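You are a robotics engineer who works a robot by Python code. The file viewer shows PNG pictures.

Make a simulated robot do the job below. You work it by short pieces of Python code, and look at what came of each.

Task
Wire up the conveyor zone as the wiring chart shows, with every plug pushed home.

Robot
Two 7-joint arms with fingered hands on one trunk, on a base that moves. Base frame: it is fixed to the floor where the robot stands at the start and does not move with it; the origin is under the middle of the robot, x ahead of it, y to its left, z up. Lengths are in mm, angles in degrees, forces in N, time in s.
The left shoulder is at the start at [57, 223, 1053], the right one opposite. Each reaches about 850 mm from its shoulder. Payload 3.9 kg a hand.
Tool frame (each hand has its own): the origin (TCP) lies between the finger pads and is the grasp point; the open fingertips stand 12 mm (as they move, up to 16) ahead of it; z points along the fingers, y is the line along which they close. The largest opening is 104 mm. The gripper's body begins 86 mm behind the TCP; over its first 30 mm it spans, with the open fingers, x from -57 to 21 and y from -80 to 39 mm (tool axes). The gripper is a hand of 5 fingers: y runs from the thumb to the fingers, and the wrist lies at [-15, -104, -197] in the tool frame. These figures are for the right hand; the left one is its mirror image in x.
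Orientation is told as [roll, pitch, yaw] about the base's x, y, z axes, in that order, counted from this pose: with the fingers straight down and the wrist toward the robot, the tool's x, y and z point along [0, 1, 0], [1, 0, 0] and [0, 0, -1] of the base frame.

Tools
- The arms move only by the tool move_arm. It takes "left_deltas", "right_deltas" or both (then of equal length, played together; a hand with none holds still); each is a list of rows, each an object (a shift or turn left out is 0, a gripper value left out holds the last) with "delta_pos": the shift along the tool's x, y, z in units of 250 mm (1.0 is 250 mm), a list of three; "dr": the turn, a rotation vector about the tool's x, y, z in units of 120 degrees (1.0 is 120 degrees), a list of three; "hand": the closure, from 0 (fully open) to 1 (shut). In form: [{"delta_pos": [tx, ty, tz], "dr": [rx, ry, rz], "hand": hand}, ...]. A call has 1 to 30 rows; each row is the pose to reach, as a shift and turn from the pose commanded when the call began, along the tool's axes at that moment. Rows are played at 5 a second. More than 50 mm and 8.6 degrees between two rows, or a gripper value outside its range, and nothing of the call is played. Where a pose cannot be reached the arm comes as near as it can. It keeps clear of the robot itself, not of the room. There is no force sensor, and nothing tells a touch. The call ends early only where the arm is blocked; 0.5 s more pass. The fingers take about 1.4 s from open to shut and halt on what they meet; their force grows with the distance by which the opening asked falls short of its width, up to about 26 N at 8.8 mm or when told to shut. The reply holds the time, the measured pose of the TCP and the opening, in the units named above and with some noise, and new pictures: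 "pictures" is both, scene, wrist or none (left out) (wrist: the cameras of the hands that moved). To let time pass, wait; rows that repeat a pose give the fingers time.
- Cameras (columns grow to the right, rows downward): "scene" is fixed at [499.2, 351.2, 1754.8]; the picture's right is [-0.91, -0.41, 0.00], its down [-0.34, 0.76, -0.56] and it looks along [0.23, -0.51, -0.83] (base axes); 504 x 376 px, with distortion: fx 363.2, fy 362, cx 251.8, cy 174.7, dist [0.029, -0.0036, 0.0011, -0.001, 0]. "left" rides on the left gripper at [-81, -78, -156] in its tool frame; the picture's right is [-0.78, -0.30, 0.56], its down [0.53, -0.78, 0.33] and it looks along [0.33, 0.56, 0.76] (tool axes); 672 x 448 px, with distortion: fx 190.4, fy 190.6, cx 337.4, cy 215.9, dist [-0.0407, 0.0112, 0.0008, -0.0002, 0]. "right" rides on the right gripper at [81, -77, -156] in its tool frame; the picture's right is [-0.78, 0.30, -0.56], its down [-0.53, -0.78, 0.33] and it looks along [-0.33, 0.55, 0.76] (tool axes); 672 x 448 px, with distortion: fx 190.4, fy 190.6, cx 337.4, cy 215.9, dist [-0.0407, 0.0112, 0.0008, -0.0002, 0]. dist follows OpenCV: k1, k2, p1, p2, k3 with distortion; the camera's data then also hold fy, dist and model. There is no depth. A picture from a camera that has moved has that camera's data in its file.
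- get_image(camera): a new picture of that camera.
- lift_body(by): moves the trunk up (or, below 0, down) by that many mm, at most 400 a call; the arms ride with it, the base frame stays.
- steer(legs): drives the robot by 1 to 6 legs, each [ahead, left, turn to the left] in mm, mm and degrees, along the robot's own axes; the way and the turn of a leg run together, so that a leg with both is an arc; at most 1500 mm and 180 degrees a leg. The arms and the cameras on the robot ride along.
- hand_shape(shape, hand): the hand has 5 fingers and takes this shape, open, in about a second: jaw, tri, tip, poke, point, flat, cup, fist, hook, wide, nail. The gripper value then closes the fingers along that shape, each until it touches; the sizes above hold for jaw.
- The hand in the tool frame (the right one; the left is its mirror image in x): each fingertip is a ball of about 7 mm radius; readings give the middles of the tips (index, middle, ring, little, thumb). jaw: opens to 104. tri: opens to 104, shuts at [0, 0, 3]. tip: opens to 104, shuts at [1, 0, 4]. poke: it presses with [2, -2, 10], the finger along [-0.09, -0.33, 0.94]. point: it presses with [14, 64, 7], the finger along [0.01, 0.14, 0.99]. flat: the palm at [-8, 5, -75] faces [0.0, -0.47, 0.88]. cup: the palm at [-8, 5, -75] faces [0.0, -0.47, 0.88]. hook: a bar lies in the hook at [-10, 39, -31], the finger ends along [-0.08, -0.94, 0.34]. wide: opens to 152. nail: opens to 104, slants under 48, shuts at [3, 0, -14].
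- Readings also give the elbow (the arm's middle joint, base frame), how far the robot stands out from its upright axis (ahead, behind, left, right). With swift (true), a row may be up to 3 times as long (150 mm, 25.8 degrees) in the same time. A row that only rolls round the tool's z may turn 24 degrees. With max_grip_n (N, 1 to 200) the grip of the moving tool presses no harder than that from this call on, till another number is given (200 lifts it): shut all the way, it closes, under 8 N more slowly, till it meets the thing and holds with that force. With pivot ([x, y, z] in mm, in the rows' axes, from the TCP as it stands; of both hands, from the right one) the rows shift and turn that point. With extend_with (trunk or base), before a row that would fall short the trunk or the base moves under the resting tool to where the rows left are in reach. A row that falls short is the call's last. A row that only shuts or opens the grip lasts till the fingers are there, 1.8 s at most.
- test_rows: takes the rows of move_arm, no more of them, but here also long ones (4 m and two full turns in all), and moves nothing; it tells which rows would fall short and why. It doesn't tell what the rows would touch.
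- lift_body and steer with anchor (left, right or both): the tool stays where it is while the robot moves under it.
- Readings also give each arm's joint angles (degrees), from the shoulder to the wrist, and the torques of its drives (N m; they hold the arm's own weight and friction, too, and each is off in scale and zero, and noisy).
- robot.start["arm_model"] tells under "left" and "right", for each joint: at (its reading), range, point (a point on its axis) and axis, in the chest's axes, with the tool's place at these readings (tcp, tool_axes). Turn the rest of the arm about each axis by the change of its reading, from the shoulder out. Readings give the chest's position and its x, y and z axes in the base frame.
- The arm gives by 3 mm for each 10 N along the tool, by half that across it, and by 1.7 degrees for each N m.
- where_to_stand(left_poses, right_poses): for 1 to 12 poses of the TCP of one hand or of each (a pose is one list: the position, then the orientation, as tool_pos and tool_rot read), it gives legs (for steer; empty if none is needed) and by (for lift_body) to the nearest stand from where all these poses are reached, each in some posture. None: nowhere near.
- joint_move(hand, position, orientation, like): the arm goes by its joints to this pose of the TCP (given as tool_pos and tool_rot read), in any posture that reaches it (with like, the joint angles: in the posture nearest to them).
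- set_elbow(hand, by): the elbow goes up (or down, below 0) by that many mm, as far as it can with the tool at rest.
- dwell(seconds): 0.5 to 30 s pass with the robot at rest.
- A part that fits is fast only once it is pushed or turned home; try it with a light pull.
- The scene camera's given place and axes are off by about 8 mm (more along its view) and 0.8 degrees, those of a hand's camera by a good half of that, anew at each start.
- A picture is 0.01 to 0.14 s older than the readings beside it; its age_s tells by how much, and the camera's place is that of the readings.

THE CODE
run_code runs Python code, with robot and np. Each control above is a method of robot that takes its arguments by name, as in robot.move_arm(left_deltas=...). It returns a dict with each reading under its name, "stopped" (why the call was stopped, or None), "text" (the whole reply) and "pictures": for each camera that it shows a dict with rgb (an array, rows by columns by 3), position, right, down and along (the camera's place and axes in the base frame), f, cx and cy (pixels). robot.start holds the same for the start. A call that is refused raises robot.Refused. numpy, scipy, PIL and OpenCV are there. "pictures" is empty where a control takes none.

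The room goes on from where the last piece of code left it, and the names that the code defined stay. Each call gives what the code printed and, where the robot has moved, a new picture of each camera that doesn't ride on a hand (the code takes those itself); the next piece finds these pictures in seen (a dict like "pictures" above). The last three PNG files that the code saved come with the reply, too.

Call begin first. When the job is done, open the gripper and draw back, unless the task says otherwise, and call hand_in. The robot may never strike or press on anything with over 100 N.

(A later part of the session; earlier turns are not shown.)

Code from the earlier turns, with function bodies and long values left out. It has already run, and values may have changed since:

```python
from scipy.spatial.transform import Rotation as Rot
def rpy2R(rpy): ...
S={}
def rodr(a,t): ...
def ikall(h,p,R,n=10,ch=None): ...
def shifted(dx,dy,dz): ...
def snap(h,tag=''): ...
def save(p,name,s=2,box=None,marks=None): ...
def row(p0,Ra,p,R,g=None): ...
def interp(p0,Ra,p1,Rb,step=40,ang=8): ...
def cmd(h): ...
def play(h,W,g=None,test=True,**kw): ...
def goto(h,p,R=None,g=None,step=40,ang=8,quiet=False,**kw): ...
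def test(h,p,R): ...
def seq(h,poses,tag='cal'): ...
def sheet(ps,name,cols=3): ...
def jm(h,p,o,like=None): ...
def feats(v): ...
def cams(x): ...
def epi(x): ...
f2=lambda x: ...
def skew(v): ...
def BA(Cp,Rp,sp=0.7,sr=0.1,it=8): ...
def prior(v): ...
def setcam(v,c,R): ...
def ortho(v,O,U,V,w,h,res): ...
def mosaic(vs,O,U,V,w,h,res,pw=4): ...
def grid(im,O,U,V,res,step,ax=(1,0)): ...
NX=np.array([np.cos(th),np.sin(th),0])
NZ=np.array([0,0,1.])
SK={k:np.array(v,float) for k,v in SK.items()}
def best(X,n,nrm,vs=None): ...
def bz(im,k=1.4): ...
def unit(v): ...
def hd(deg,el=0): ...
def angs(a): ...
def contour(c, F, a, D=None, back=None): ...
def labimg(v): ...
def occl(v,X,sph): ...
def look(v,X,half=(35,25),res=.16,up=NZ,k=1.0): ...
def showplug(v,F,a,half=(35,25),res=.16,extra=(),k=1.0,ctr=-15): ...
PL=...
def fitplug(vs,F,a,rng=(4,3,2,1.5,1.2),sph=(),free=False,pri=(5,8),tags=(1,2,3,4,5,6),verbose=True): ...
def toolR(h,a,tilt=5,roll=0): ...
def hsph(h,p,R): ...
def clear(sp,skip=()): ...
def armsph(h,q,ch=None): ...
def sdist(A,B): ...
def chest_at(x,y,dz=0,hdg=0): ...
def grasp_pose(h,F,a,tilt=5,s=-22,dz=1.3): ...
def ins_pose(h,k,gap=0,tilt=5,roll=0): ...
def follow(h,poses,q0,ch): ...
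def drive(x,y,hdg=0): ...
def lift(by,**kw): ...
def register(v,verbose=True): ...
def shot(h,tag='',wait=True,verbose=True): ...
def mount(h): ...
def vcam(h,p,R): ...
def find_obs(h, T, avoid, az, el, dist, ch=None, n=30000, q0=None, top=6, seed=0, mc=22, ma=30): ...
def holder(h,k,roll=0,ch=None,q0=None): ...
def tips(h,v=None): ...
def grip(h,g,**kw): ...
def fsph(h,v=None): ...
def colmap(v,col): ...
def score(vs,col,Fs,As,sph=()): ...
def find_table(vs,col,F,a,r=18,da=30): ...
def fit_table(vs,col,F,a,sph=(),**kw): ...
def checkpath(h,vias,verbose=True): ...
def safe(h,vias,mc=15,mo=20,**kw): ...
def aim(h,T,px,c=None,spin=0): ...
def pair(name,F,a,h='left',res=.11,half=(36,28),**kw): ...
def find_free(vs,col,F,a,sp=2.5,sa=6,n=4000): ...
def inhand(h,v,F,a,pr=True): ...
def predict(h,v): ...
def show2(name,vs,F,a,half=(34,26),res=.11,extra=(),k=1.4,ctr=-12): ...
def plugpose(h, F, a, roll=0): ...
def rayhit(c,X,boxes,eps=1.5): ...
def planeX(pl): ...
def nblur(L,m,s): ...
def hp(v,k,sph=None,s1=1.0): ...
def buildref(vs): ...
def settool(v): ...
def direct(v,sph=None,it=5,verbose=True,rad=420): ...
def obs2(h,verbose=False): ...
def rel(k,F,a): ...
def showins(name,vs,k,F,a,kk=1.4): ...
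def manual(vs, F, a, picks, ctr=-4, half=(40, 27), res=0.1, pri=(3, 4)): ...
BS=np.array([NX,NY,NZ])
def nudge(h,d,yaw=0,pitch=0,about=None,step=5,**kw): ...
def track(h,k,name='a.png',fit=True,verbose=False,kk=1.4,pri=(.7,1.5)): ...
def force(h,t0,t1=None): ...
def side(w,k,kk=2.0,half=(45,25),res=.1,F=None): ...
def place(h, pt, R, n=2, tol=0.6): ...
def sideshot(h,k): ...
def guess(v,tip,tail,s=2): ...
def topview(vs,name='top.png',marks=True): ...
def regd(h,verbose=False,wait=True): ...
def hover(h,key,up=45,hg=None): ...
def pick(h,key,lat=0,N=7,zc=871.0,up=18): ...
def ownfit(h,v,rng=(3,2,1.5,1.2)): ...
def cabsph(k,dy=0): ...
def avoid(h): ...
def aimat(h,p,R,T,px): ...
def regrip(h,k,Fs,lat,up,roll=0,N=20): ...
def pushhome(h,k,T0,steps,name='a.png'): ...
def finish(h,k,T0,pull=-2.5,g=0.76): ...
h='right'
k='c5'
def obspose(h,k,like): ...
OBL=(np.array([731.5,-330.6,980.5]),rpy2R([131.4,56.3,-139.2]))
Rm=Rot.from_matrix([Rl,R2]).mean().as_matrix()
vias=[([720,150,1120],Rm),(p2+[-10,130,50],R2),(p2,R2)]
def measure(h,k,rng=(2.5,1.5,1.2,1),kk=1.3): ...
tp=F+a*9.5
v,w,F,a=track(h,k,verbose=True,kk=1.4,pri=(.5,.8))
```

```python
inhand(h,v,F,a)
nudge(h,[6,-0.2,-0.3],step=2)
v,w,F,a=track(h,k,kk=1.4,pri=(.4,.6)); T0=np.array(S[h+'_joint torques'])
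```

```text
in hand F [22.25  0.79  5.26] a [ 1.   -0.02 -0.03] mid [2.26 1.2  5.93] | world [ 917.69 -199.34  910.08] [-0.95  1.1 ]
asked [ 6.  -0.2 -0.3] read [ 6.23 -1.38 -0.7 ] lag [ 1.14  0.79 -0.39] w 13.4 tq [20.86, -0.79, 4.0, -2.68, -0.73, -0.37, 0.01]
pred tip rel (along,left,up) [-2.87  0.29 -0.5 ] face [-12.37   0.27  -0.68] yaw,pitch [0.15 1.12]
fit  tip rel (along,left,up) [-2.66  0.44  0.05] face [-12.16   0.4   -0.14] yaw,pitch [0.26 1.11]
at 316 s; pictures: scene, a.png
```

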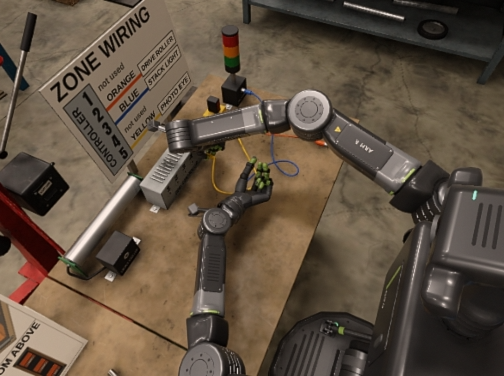

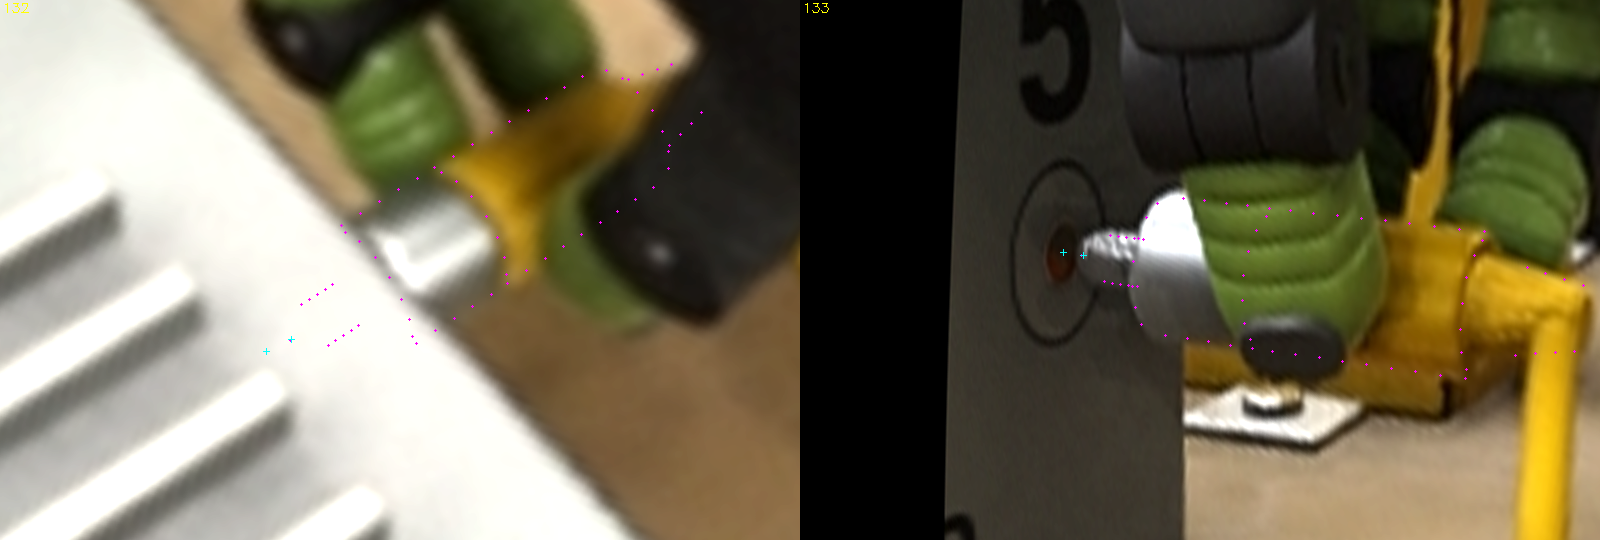

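```python
def enter(h,k,T0,first=(5,-0.2,0),fmax=10.5,n=4):
    nudge(h,first,step=2); print('force',force(h,T0)); ims=[sideshot(h,k)]
    grip(h,1.0,max_grip_n=11)
    for i in range(n):
        nudge(h,[2.5,0,.3],step=1.5); f=force(h,T0); print('force',f); ims.append(sideshot(h,k))
        if f[0]>fmax: break
    sheet(ims,'a.png',2)
enter(h,k,T0)
```

```text
asked [ 5.  -0.2  0. ] read [4.49 0.59 0.6 ] lag [0.42 1.67 0.11] w 13.5 tq [22.06, -0.3, 3.98, -2.58, -0.93, 0.06, 0.09]
force [2.41 0.26 0.12]
width 11.5 [[8.4, 12.6, 4.5], [-7.9, 12.6, 3.9], [-0.9, -10.1, 1.9]]
asked [ 2.5 -0.   0.3] read [ 1.52 -1.07 -1.7 ] lag [-0.45  0.31 -1.49] w 11.9 tq [21.96, -1.62, 4.23, -3.43, -1.11, 0.73, 0.07]
force [ 5.53  0.74 -0.62]
asked [ 2.5 -0.   0.3] read [1.17 1.32 1.7 ] lag [-1.78  1.63 -0.19] w 11.1 tq [22.22, -1.27, 4.19, -3.78, -1.39, 1.07, 0.21]
force [ 7.65  0.02 -0.97]
asked [ 2.5 -0.   0.3] read [ 2.14 -1.86  1.1 ] lag [-2.14 -0.23  0.51] w 11.0 tq [22.7, -1.54, 4.01, -4.07, -1.56, 1.4, 0.25]
force [ 9.3  -0.16 -0.9 ]
asked [ 2.5 -0.   0.3] read [5.8  0.12 3.6 ] lag [1.36 0.09 3.81] w 8.9 tq [19.49, -0.92, 3.5, -1.92, -0.24, 0.47, 0.04]
force [ 2.94  1.14 -4.59]
at 323 s; pictures: scene, a.png
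```

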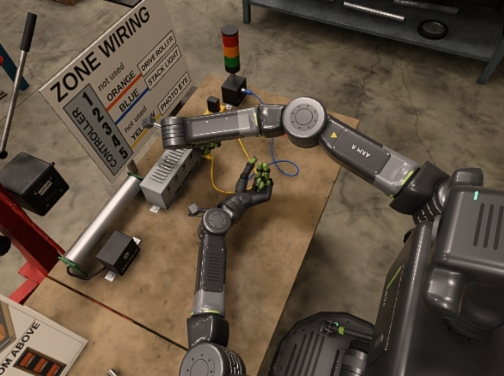

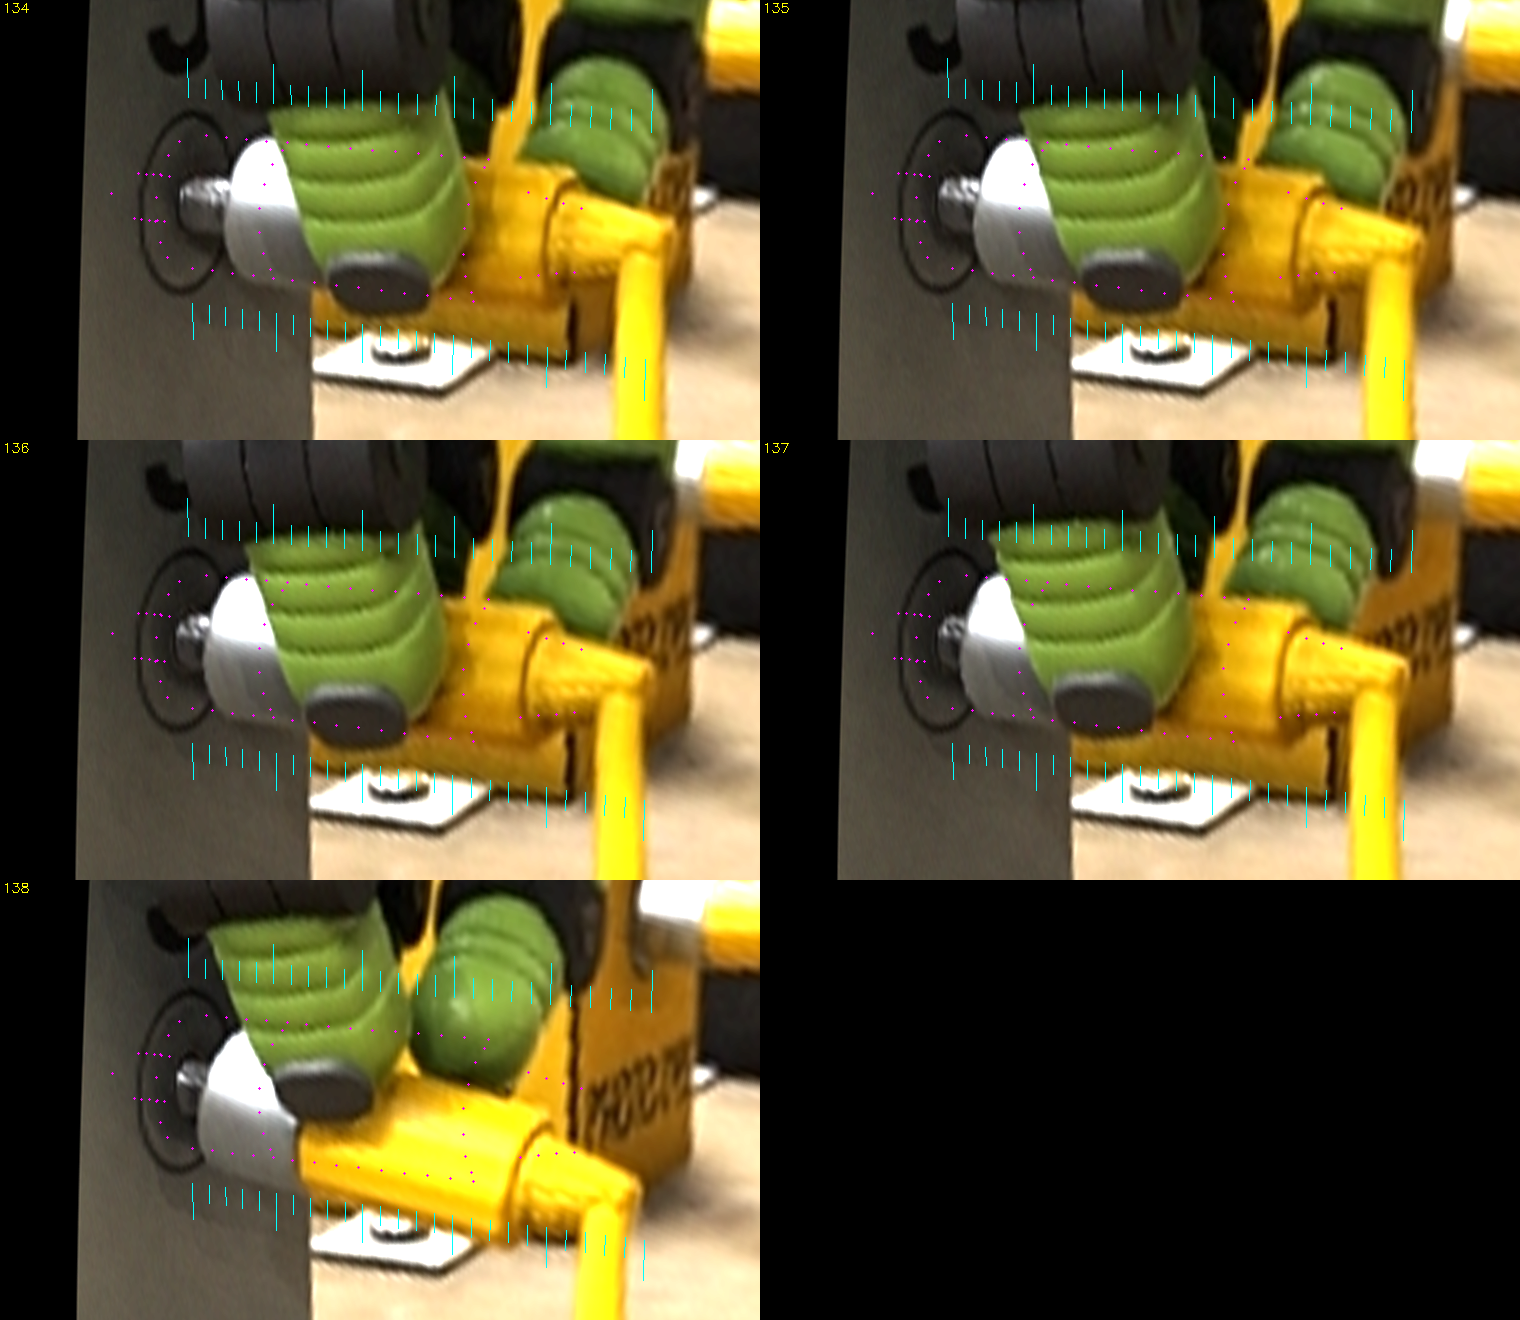

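```python
grip(h,0.76)
v,w=obs2(h); F,a,_=fitplug([v,w],SK[k]-NX*5.3-NZ*1,hd(-1.15,4),sph=fsph(h,v),rng=(3,2,1.5,1.2),tags=(1,2,3,4,6),pri=(1,4)); rel(k,F,a)
print('tool',BS@(v['vp']-SK[k])); sheet([showplug(v,F,a,(38,22),.1,k=1.4),side(w,k,half=(38,22))],'a.png',2)
```

```text
width 26.6 [[8.9, 19.6, 4.1], [-8.5, 19.2, 3.4], [0.2, -20.0, 3.5]]
F [ 929.91 -198.86  909.53] ang [1.   7.09] n [14, 25] res 0.14 
tip rel (along,left,up) [4.21 1.39 0.7 ] face [-5.21  1.04 -0.47] yaw,pitch [2.15 7.09]
tool [-19.2    0.58   6.84]
at 325 s; pictures: scene, a.png
```

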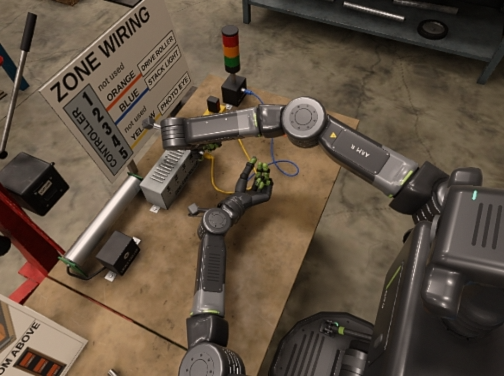

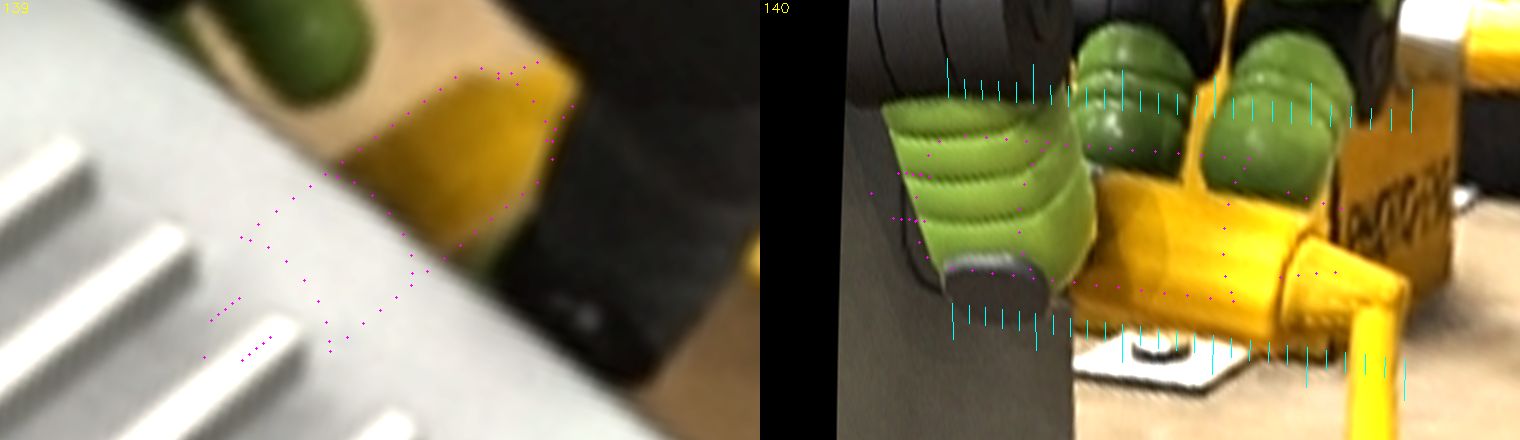

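```python
T0=regrip(h,k,-5.2,0.2,-3.3)
pushhome(h,k,T0,[[1.5,0,3.3],[3,0,0.3],[3,0,0],[3,0,0],[3,0,0],[2,0,0]])
```

```text
place err [ 0.02 -0.16  0.11] rot [-0.05 -0.05 -0.07]
width 10.3 [[8.0, 11.0, 3.9], [-9.1, 11.5, 3.1], [-0.1, -12.1, 1.9]]
force [-0.44 -0.2   0.96]
asked [ 1.5 -0.   3.3] read [0.69 0.61 1.1 ] lag [-0.45  1.19 -1.95] w 10.0 tq [23.2, -1.1, 4.59, -3.7, -1.3, -0.04, 0.11]
force [ 2.6  -0.2   3.16]
asked [ 3.  -0.   0.3] read [-0.38 -0.81  0.5 ] lag [-3.83  0.38 -1.75] w 9.9 tq [24.14, -1.71, 5.22, -4.16, -1.79, 1.05, 0.28]
force [7.91 0.39 2.71]
asked [ 3. -0.  0.] read [ 2.91 -0.24  0.4 ] lag [-3.93  0.14 -1.45] w 9.7 tq [24.98, -2.32, 5.63, -4.35, -2.08, 1.98, 0.39]
force [12.08  1.14  2.28]
asked [ 3. -0.  0.] read [ 3.79  0.38 -1.7 ] lag [-2.93  0.42 -3.25] w 9.5 tq [24.88, -1.74, 5.32, -3.6, -1.87, 1.84, 0.44]
force [11.04  1.17  1.93]
asked [ 3. -0.  0.] read [ 1.81 -0.26  2.1 ] lag [-4.23  0.25 -1.05] w 9.5 tq [25.02, -2.15, 5.36, -4.69, -2.21, 2.37, 0.45]
force [14.06  0.53  1.53]
asked [ 2. -0.  0.] read [0.99 0.42 0.6 ] lag [-5.14  0.77 -0.45] w 10.3 tq [26.26, -2.18, 5.41, -5.28, -2.68, 2.98, 0.58]
force [17.48  0.06  2.13]
at 336 s; pictures: scene, a.png
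```

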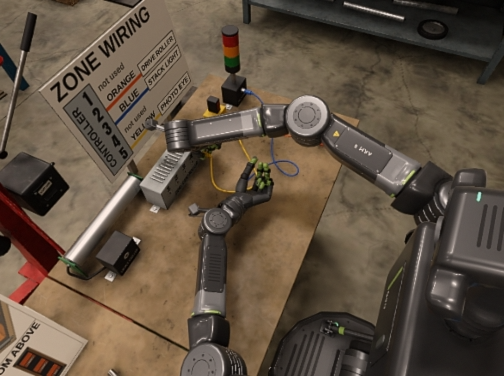

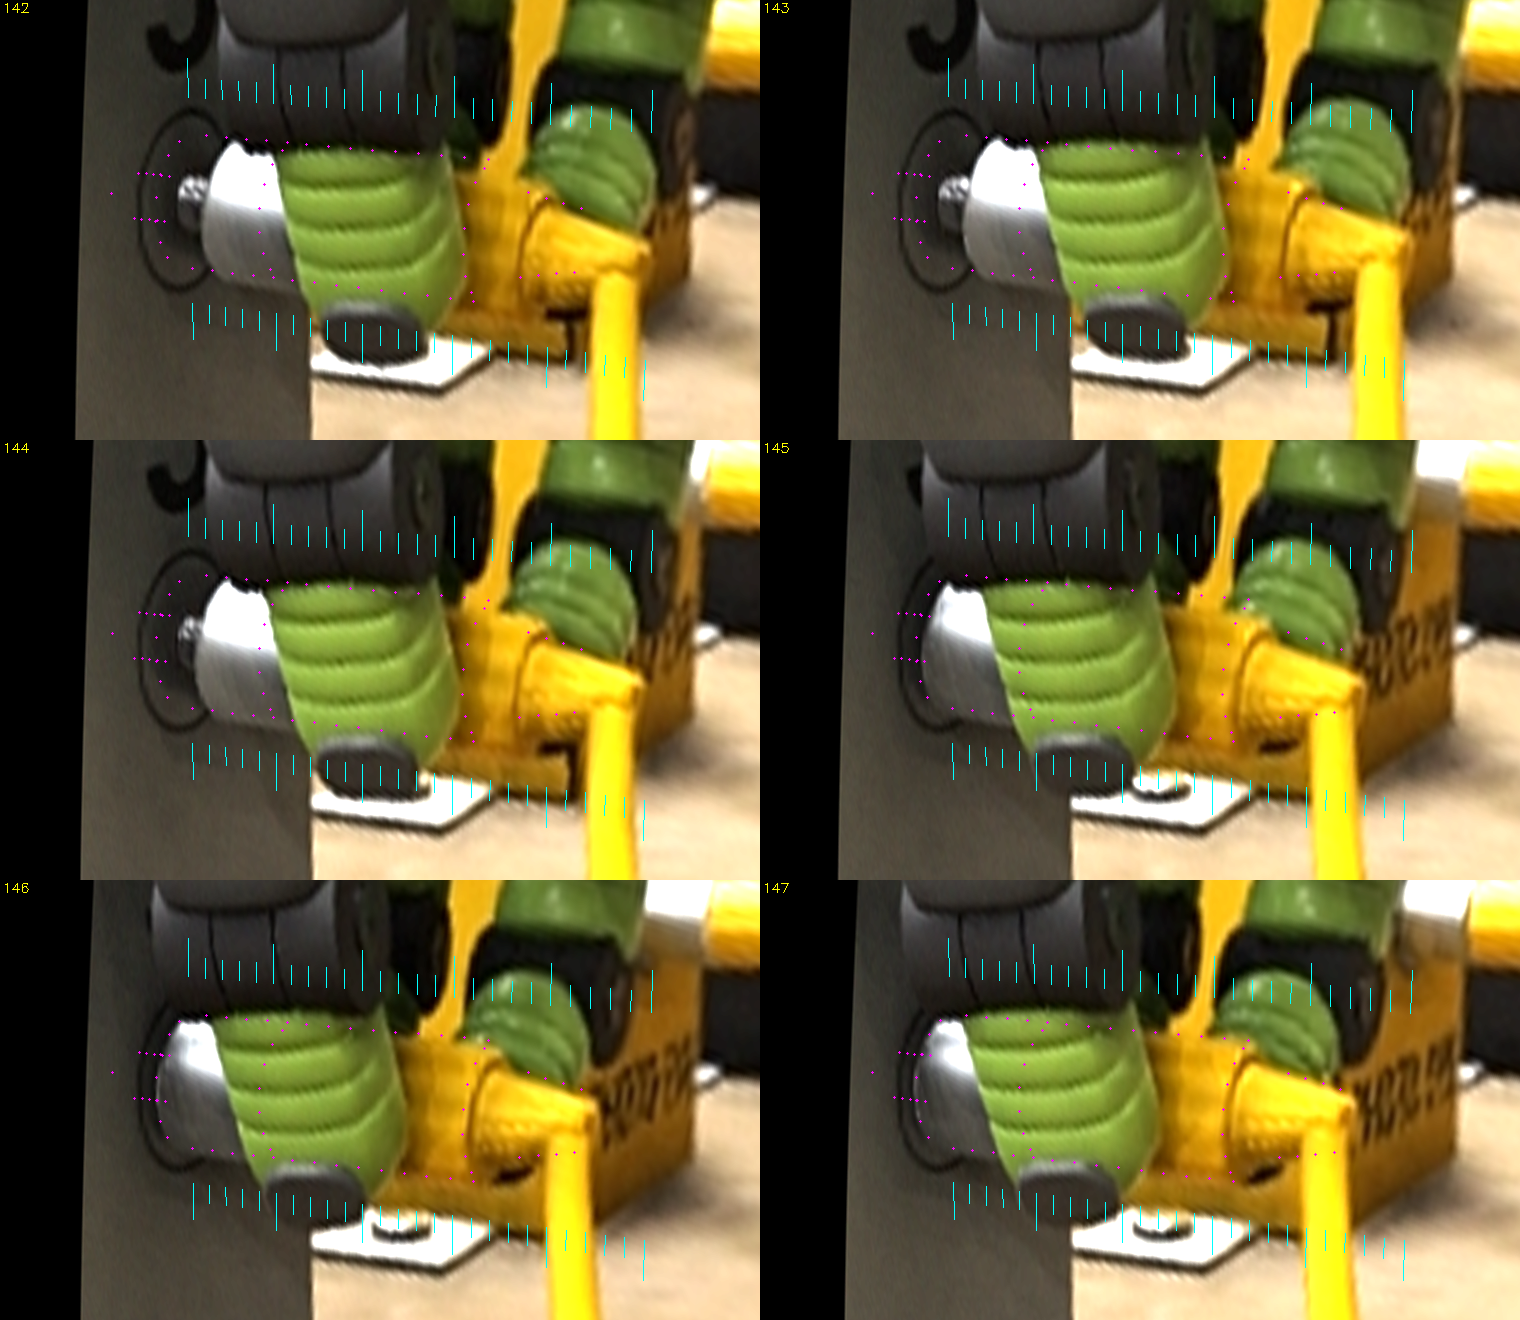

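```python
pushhome(h,k,T0,[[1.5,0,0.8],[-9.5,0,0]],'b.png')
finish(h,k,T0)
```

```text
asked [ 1.5 -0.   0.8] read [ 0.42 -0.79 -0.3 ] lag [-5.73  0.09 -1.55] w 9.4 tq [26.33, -1.65, 4.66, -5.08, -2.85, 2.9, 0.51]
force [17.18 -0.94  1.96]
asked [-9.5  0.   0. ] read [-1.41  0.67  0.2 ] lag [ 2.36  0.76 -1.35] w 9.3 tq [23.04, -0.03, 4.04, -2.92, -0.96, -0.69, 0.05]
force [-0.9  -0.56  3.54]
asked [-2.5  0.  -0.5] read [-2.61  0.65  0.8 ] lag [ 2.05  1.51 -0.05] w 8.9 tq [21.57, 0.7, 3.59, -2.06, -0.29, -1.52, -0.13]
pull [-5.68 -0.55  2.73]
asked [ 2. -0.  0.] read [ 0.5  -0.19 -0.1 ] lag [ 0.45  1.21 -0.15] w 8.9 tq [20.58, -0.24, 3.57, -2.82, -0.63, -0.97, -0.11]
width 24.8 [[9.0, 18.6, 3.9], [-8.8, 19.1, 3.7], [-0.2, -20.5, 2.8]]
asked [-5. -0. 30.] read [-6.07 -1.42 30.6 ] lag [0.17 0.01 0.15] w 24.8 tq [20.93, -0.89, 4.31, -2.7, -0.64, -0.41, -0.06]
asked [-25.   0.  45.] read [-25.12   0.5   44.3 ] lag [ 0.06  0.5  -0.55] w 24.8 tq [19.6, -1.54, 4.9, -3.06, -0.57, -0.46, -0.08]
at 345 s; pictures: scene, b.png, a.png
```

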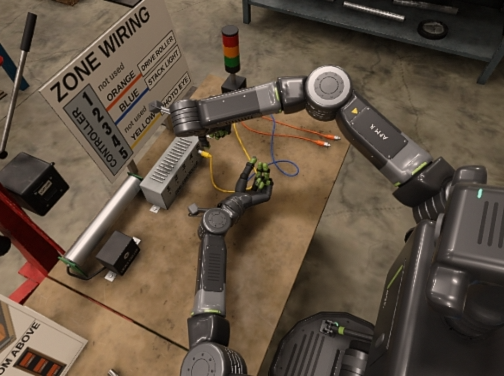

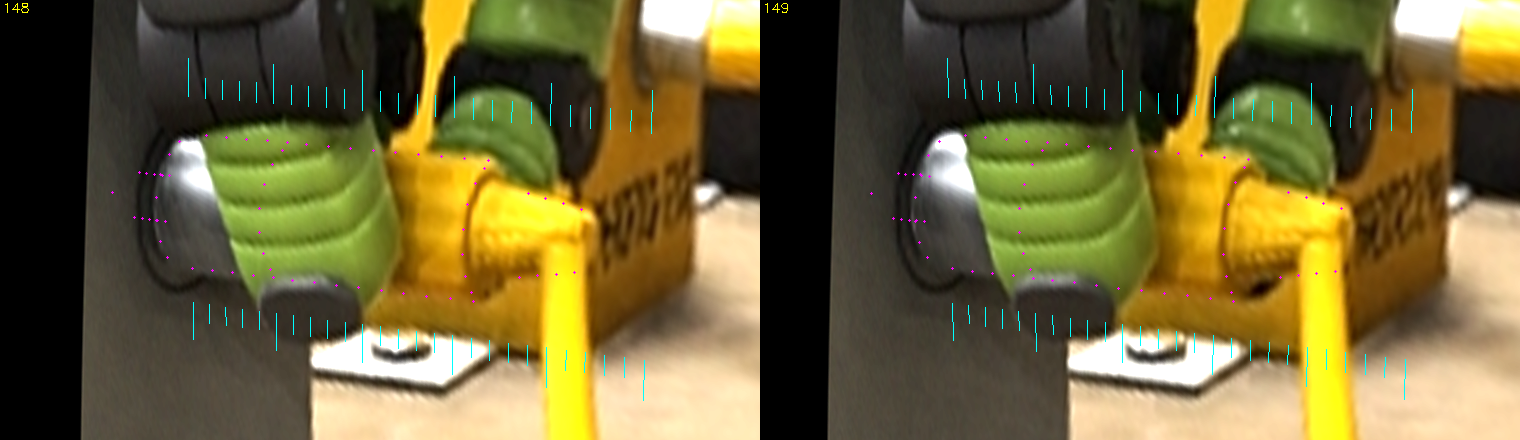

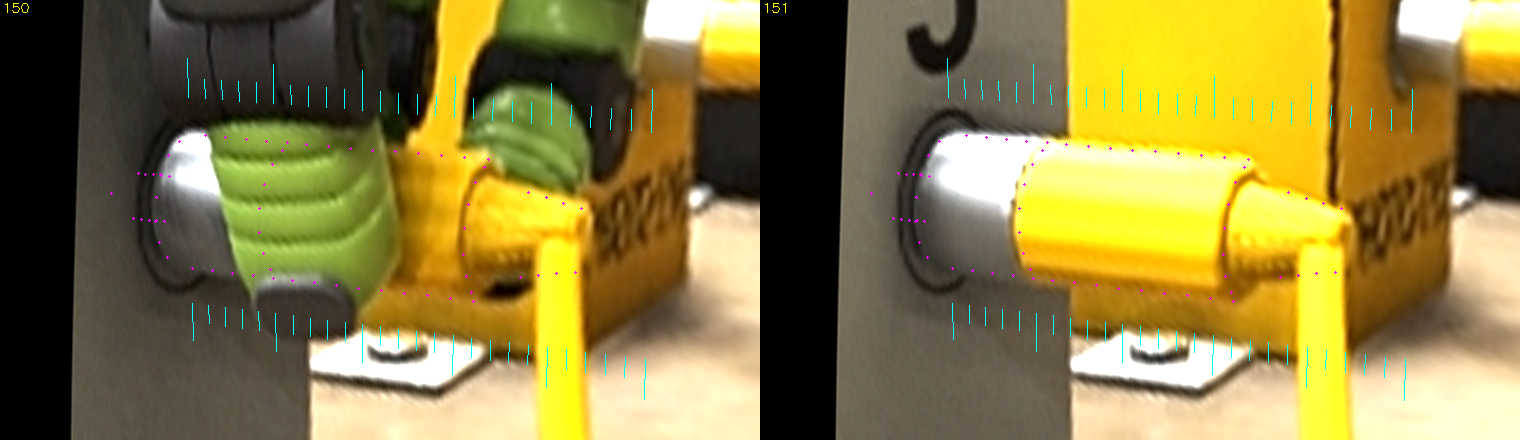

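```python
p,R=cmd('left'); safe('left',[(p+[-10,130,70],R),([720,170,1130],Rm),([730,380,1130],rpy2R([0,-15,-10]))])
p,R=cmd('right'); safe('right',[(p+[-50,0,60],R),([760,-120,1060],rpy2R([0,-5,-10]))])
v=regd('left');w=regd('right',wait=False); topview([v,w]); save(w,'b.png')
```

```text
path n 25 env (74.7, 'table') other 95 margin 18 ikerr 0.0 q [116.  74. -84. 126.  75. -71.  46.] | every row is in reach
left [729.8, 380.3, 1129.5] [0.1, -15.0, -10.1] q [114.  74. -81. 126.  75. -72.  46.] [408.7, 644.2, 1185.8]
path n 13 env (85.8, 'ctrl') other 287 margin 10 ikerr 0.0 q [ 125.   57. -108.  121.   69.  -77.   77.] | every row is in reach
right [760.5, -118.0, 1060.4] [-0.1, -4.9, -10.0] q [ 130.   55. -113.  121.   70.  -75.   78.] [474.6, -367.2, 1259.7]
at 356 s; pictures: scene, top.png, b.png
```

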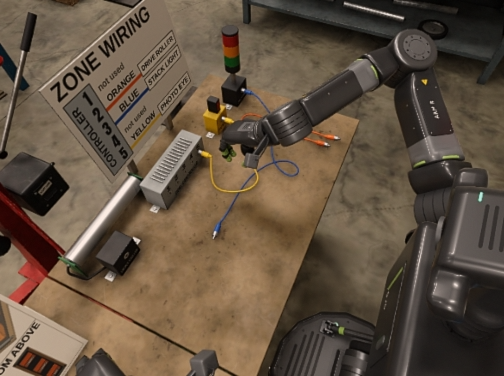

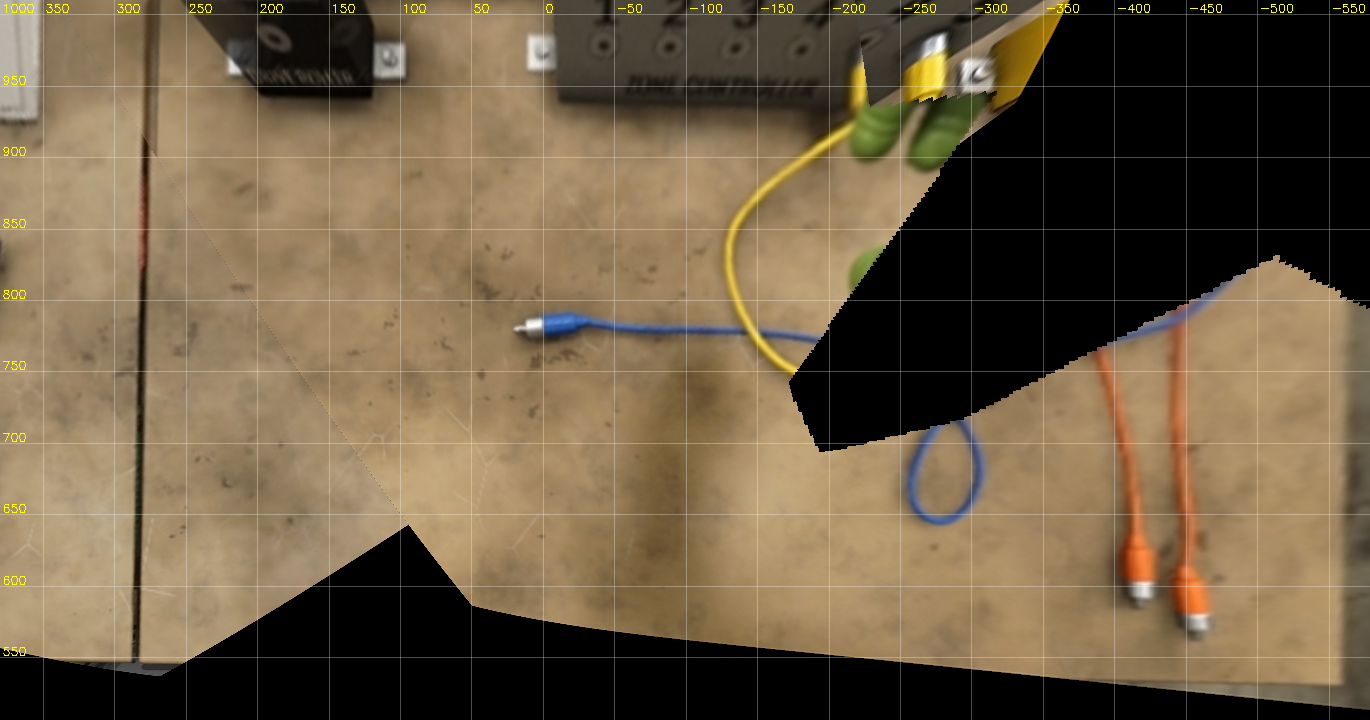

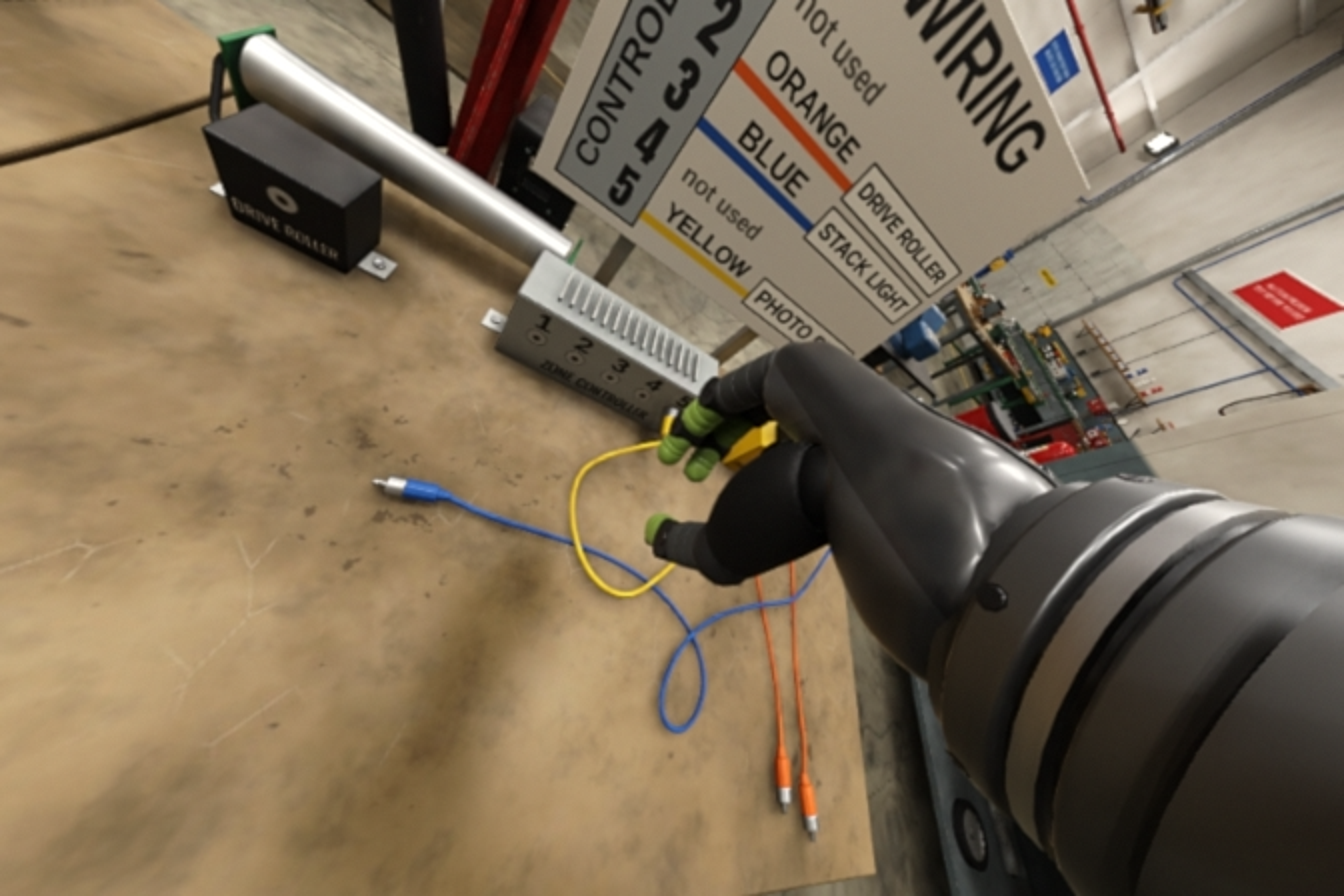

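```python
PL['bl_b']=fit_table([w],'bl',*PL['bl_b'],r=9,da=15)
v=hover('right','bl_b')
v=pick('right','bl_b',zc=871.2)
```

```text
coarse [781.39  11.66 867.  ] 91.59647849844454 25.9
fine [780.17  11.32 867.  ] [96.45  0.  ]
path n 7 env (46.3, 'table') other 220 margin 24 ikerr 0.0 q [ 104.   41. -109.  113.   56.  -63.   77.] | every row is in reach
right [785.8, -9.7, 918.1] [-0.1, 0.1, 6.4] q [ 109.   38. -116.  112.   57.  -59.   81.] [566.1, -299.9, 1218.2]
direct 154 right [('table', 30865, 0.79), ('ctrl', 291, -0.16), ('drive', 4760, 0.97)] corr [ 0.38 -0.27 -0.43  0.14  0.1   0.03] last [-0. -0. -0.] sd [0.05 0.06 0.05] tcp diff [-0.8  -0.3  -0.15]
coarse [781.47  11.41 867.  ] 91.45010681466671 20.8
fine [780.28  11.4  867.  ] [96.25  0.  ]
place err [-1.18  0.72 -0.05] rot [0.03 0.15 0.11]
place err [ 0.51 -0.36 -0.08] rot [0.04 0.15 0.11]
down force [-1.59 -1.43 -2.39]
at [-0.6   0.74  0.03] 872.3295909372843
width 10.8 [[8.8, 12.3, 4.8], [-7.7, 11.7, 4.5], [0.5, -15.5, 3.2]]
w 8.7 [[8.9, 9.6, 3.7], [-9.2, 9.9, 3.9], [0.5, -15.5, 3.2]]
F [776.5   10.48 882.55] ang [95.91  2.52] n [20] res 0.13 
in hand F [20.39 -2.22  5.63] a [ 1.    0.01 -0.04] mid [ 0.41 -2.37  6.5 ] | world [776.5   10.48 882.55] [95.91  2.52]
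at 366 s; pictures: scene, a.png
```

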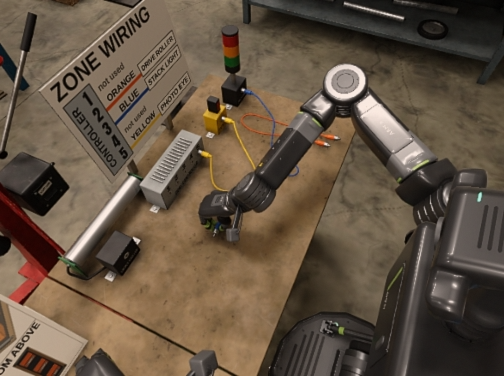

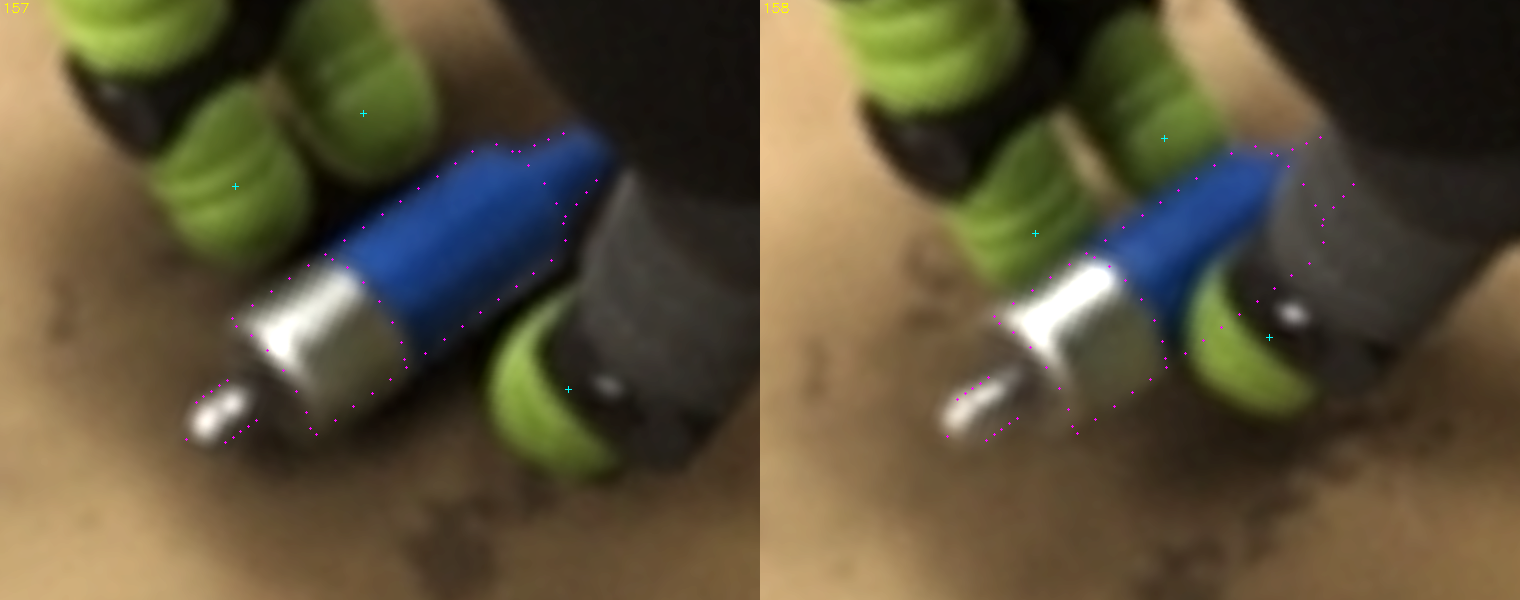

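```python
h='right';k='c3'
p,R=cmd(h); p1,R1=plugpose(h,SK[k]-NX*38,NX)
safe(h,[(p+[5,0,45],R),(p1+[-25,35,30],R1),(p1,R1)],mc=10)
p2,R2=obspose('left',k,OBL)
pl,Rl=cmd('left'); Rm=Rot.from_matrix([Rl,R2]).mean().as_matrix()
vias=[([720,220,1120],Rm),(p2+[-10,130,50],R2),(p2,R2)]
v=regd(h); save(v,'b.png')
checkpath('left',vias)
```

```text
path n 17 env (32.5, 'ctrl') other 247 margin 11 ikerr 0.0 q [ 103.   14. -118.   56.   85.  -99.  127.] | every row is in reach
right [879.0, -119.2, 915.8] [-2.5, 0.0, -90.3] q [ 101.   15. -114.   56.   81. -101.  128.] [625.4, -180.1, 1183.1]
path n 26 env (48.1, 'chart2') other 66 margin 21 ikerr 0.0 q [ 65.  11. -75.  77. 130. -42. 133.] | every row is in reach
at 371 s; pictures: scene, b.png
```

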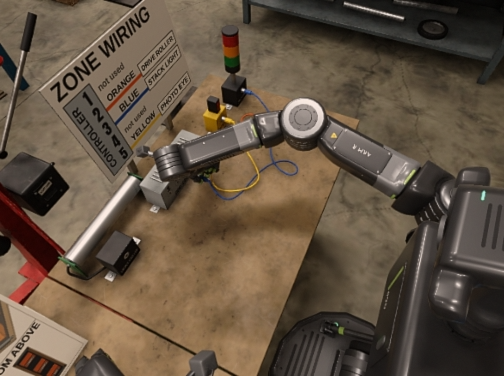

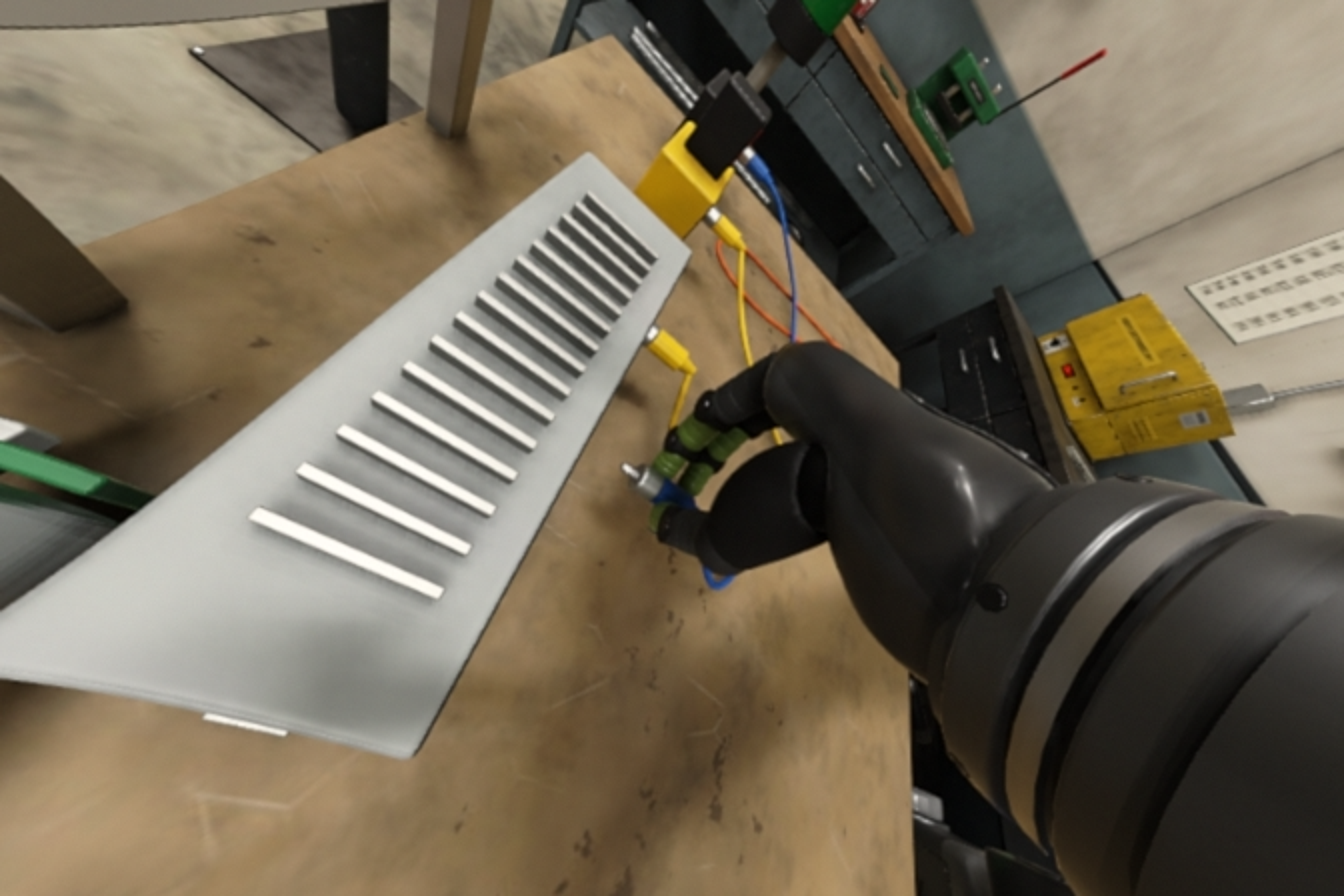

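```python
safe('left',vias)
v,w,F,a=measure(h,k); save(w,'b.png')
```

```text
path n 26 env (48.1, 'chart2') other 66 margin 21 ikerr 0.0 q [ 65.  11. -75.  77. 130. -42. 133.] | every row is in reach
left [736.9, -100.9, 979.7] [131.8, 56.7, -139.0] q [ 68.  12. -80.  78. 136. -39. 129.] [602.9, 385.3, 1011.1]
direct 160 right [('table', 13394, 0.51)] corr [ 1.02  0.22  0.17 -0.1  -0.1   0.08] last [0.01 0.04 0.03] sd [0.24 0.29 0.23] tcp diff [ 1.34 -1.56  1.06]
direct 161 left [('table', 16913, 0.67), ('ctrl', 7744, 0.81)] corr [-0.29  0.28 -1.55 -0.06  0.1  -0.15] last [ 0. -0. -0.] sd [0.09 0.06 0.1 ] tcp diff [-0.16 -0.28 -0.42]
F [ 900.48 -119.94  910.31] ang [0.52 1.53] n [21, 35] res 0.14 
in hand F [20.55 -2.73  5.1 ] a [ 1.   -0.02 -0.07] mid [ 0.6  -2.42  6.47] | world [ 900.48 -119.94  910.31] [0.52 1.53]
tip rel (along,left,up) [-26.72  -0.39   0.56] face [-36.21  -0.67   0.31] yaw,pitch [1.67 1.53]
at 378 s; pictures: scene, a.png, b.png
```

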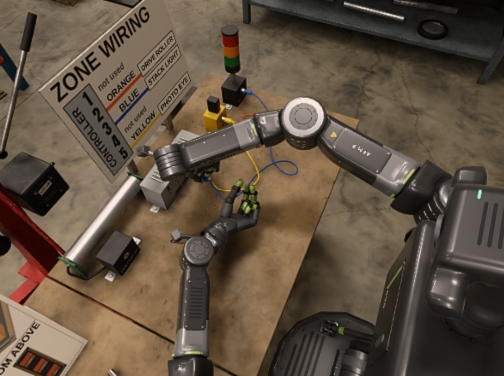

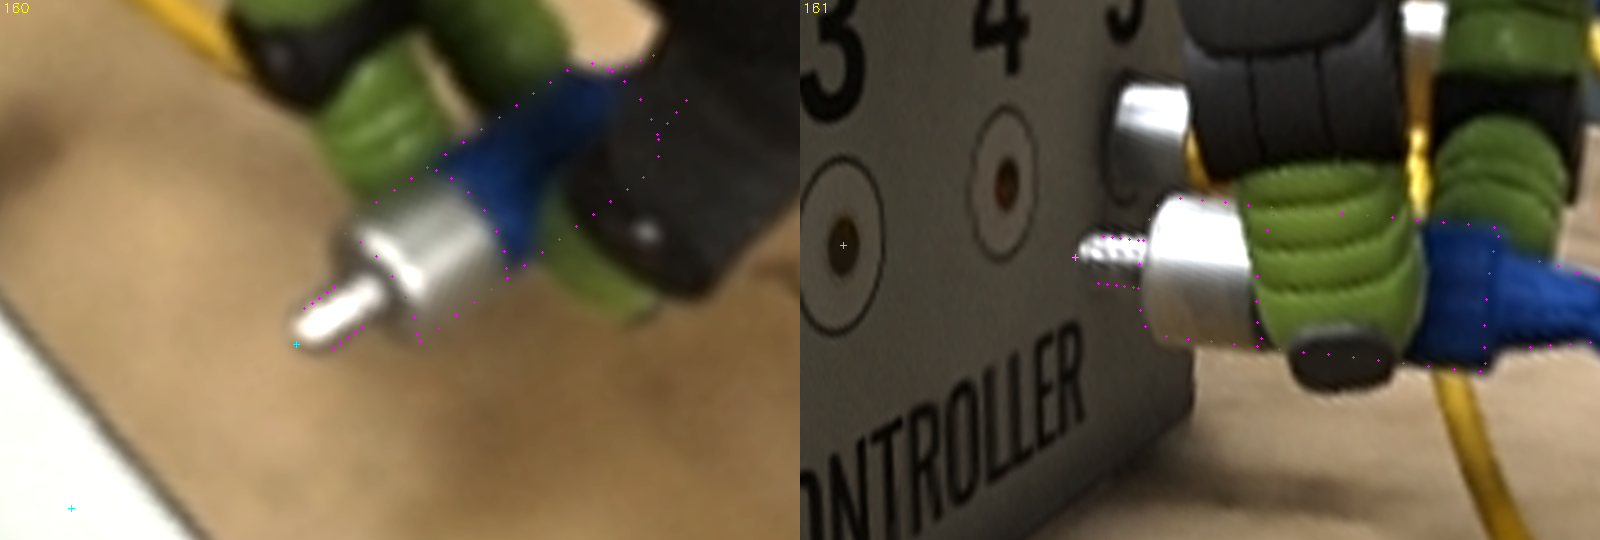

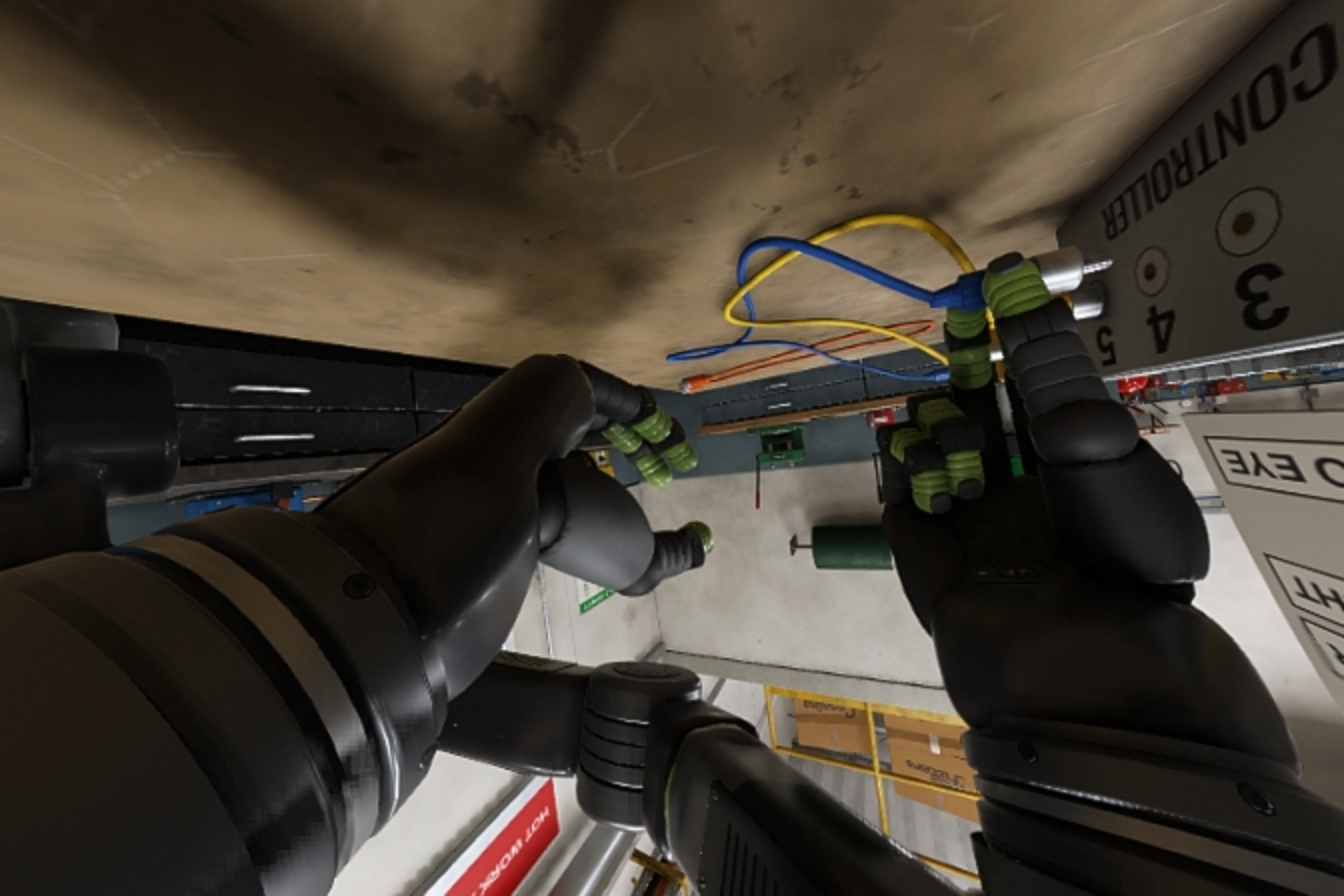

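```python
tp=F+a*9.5
nudge(h,[17.5,0.4,-0.5],yaw=-1.0,about=tp)
v,w,F,a=track(h,k,'b.png',kk=1.4,pri=(.5,.8)); t=BS@(F+a*9.5-SK[k]); inhand(h,v,F,a)
nudge(h,[-2.8-t[0],-t[1]*.9,-t[2]*.9],step=2)
v,w,F,a=track(h,k,kk=1.4,pri=(.4,.6)); T0=np.array(S[h+'_joint torques'])
```

```text
asked [17.47  0.95 -0.5 ] read [17.99  0.66  0.2 ] lag [ 0.76 -0.08 -0.61] w 7.4 tq [21.9, -0.01, 3.91, -1.88, -0.56, -0.57, 0.04]
pred tip rel (along,left,up) [-9.98  0.71  0.36] face [-19.47   0.66   0.14] yaw,pitch [0.3  1.37]
fit  tip rel (along,left,up) [-9.58  1.32  0.88] face [-19.08   1.2    0.68] yaw,pitch [0.74 1.23]
in hand F [20.92 -3.27  4.54] a [ 1.   -0.02 -0.07] mid [ 0.97 -2.81  5.86] | world [ 917.65 -118.42  910.68] [-0.41  1.23]
asked [ 6.78 -1.19 -0.79] read [ 6.62 -0.87  0.5 ] lag [0.6  0.34 0.78] w 7.4 tq [21.42, -0.45, 3.45, -2.6, -0.67, -0.46, -0.06]
pred tip rel (along,left,up) [-2.07  0.37 -0.01] face [-11.57   0.25  -0.22] yaw,pitch [0.71 1.24]
fit  tip rel (along,left,up) [-2.06  0.46  0.11] face [-11.56   0.32  -0.1 ] yaw,pitch [0.84 1.3 ]
at 382 s; pictures: scene, b.png, a.png
```

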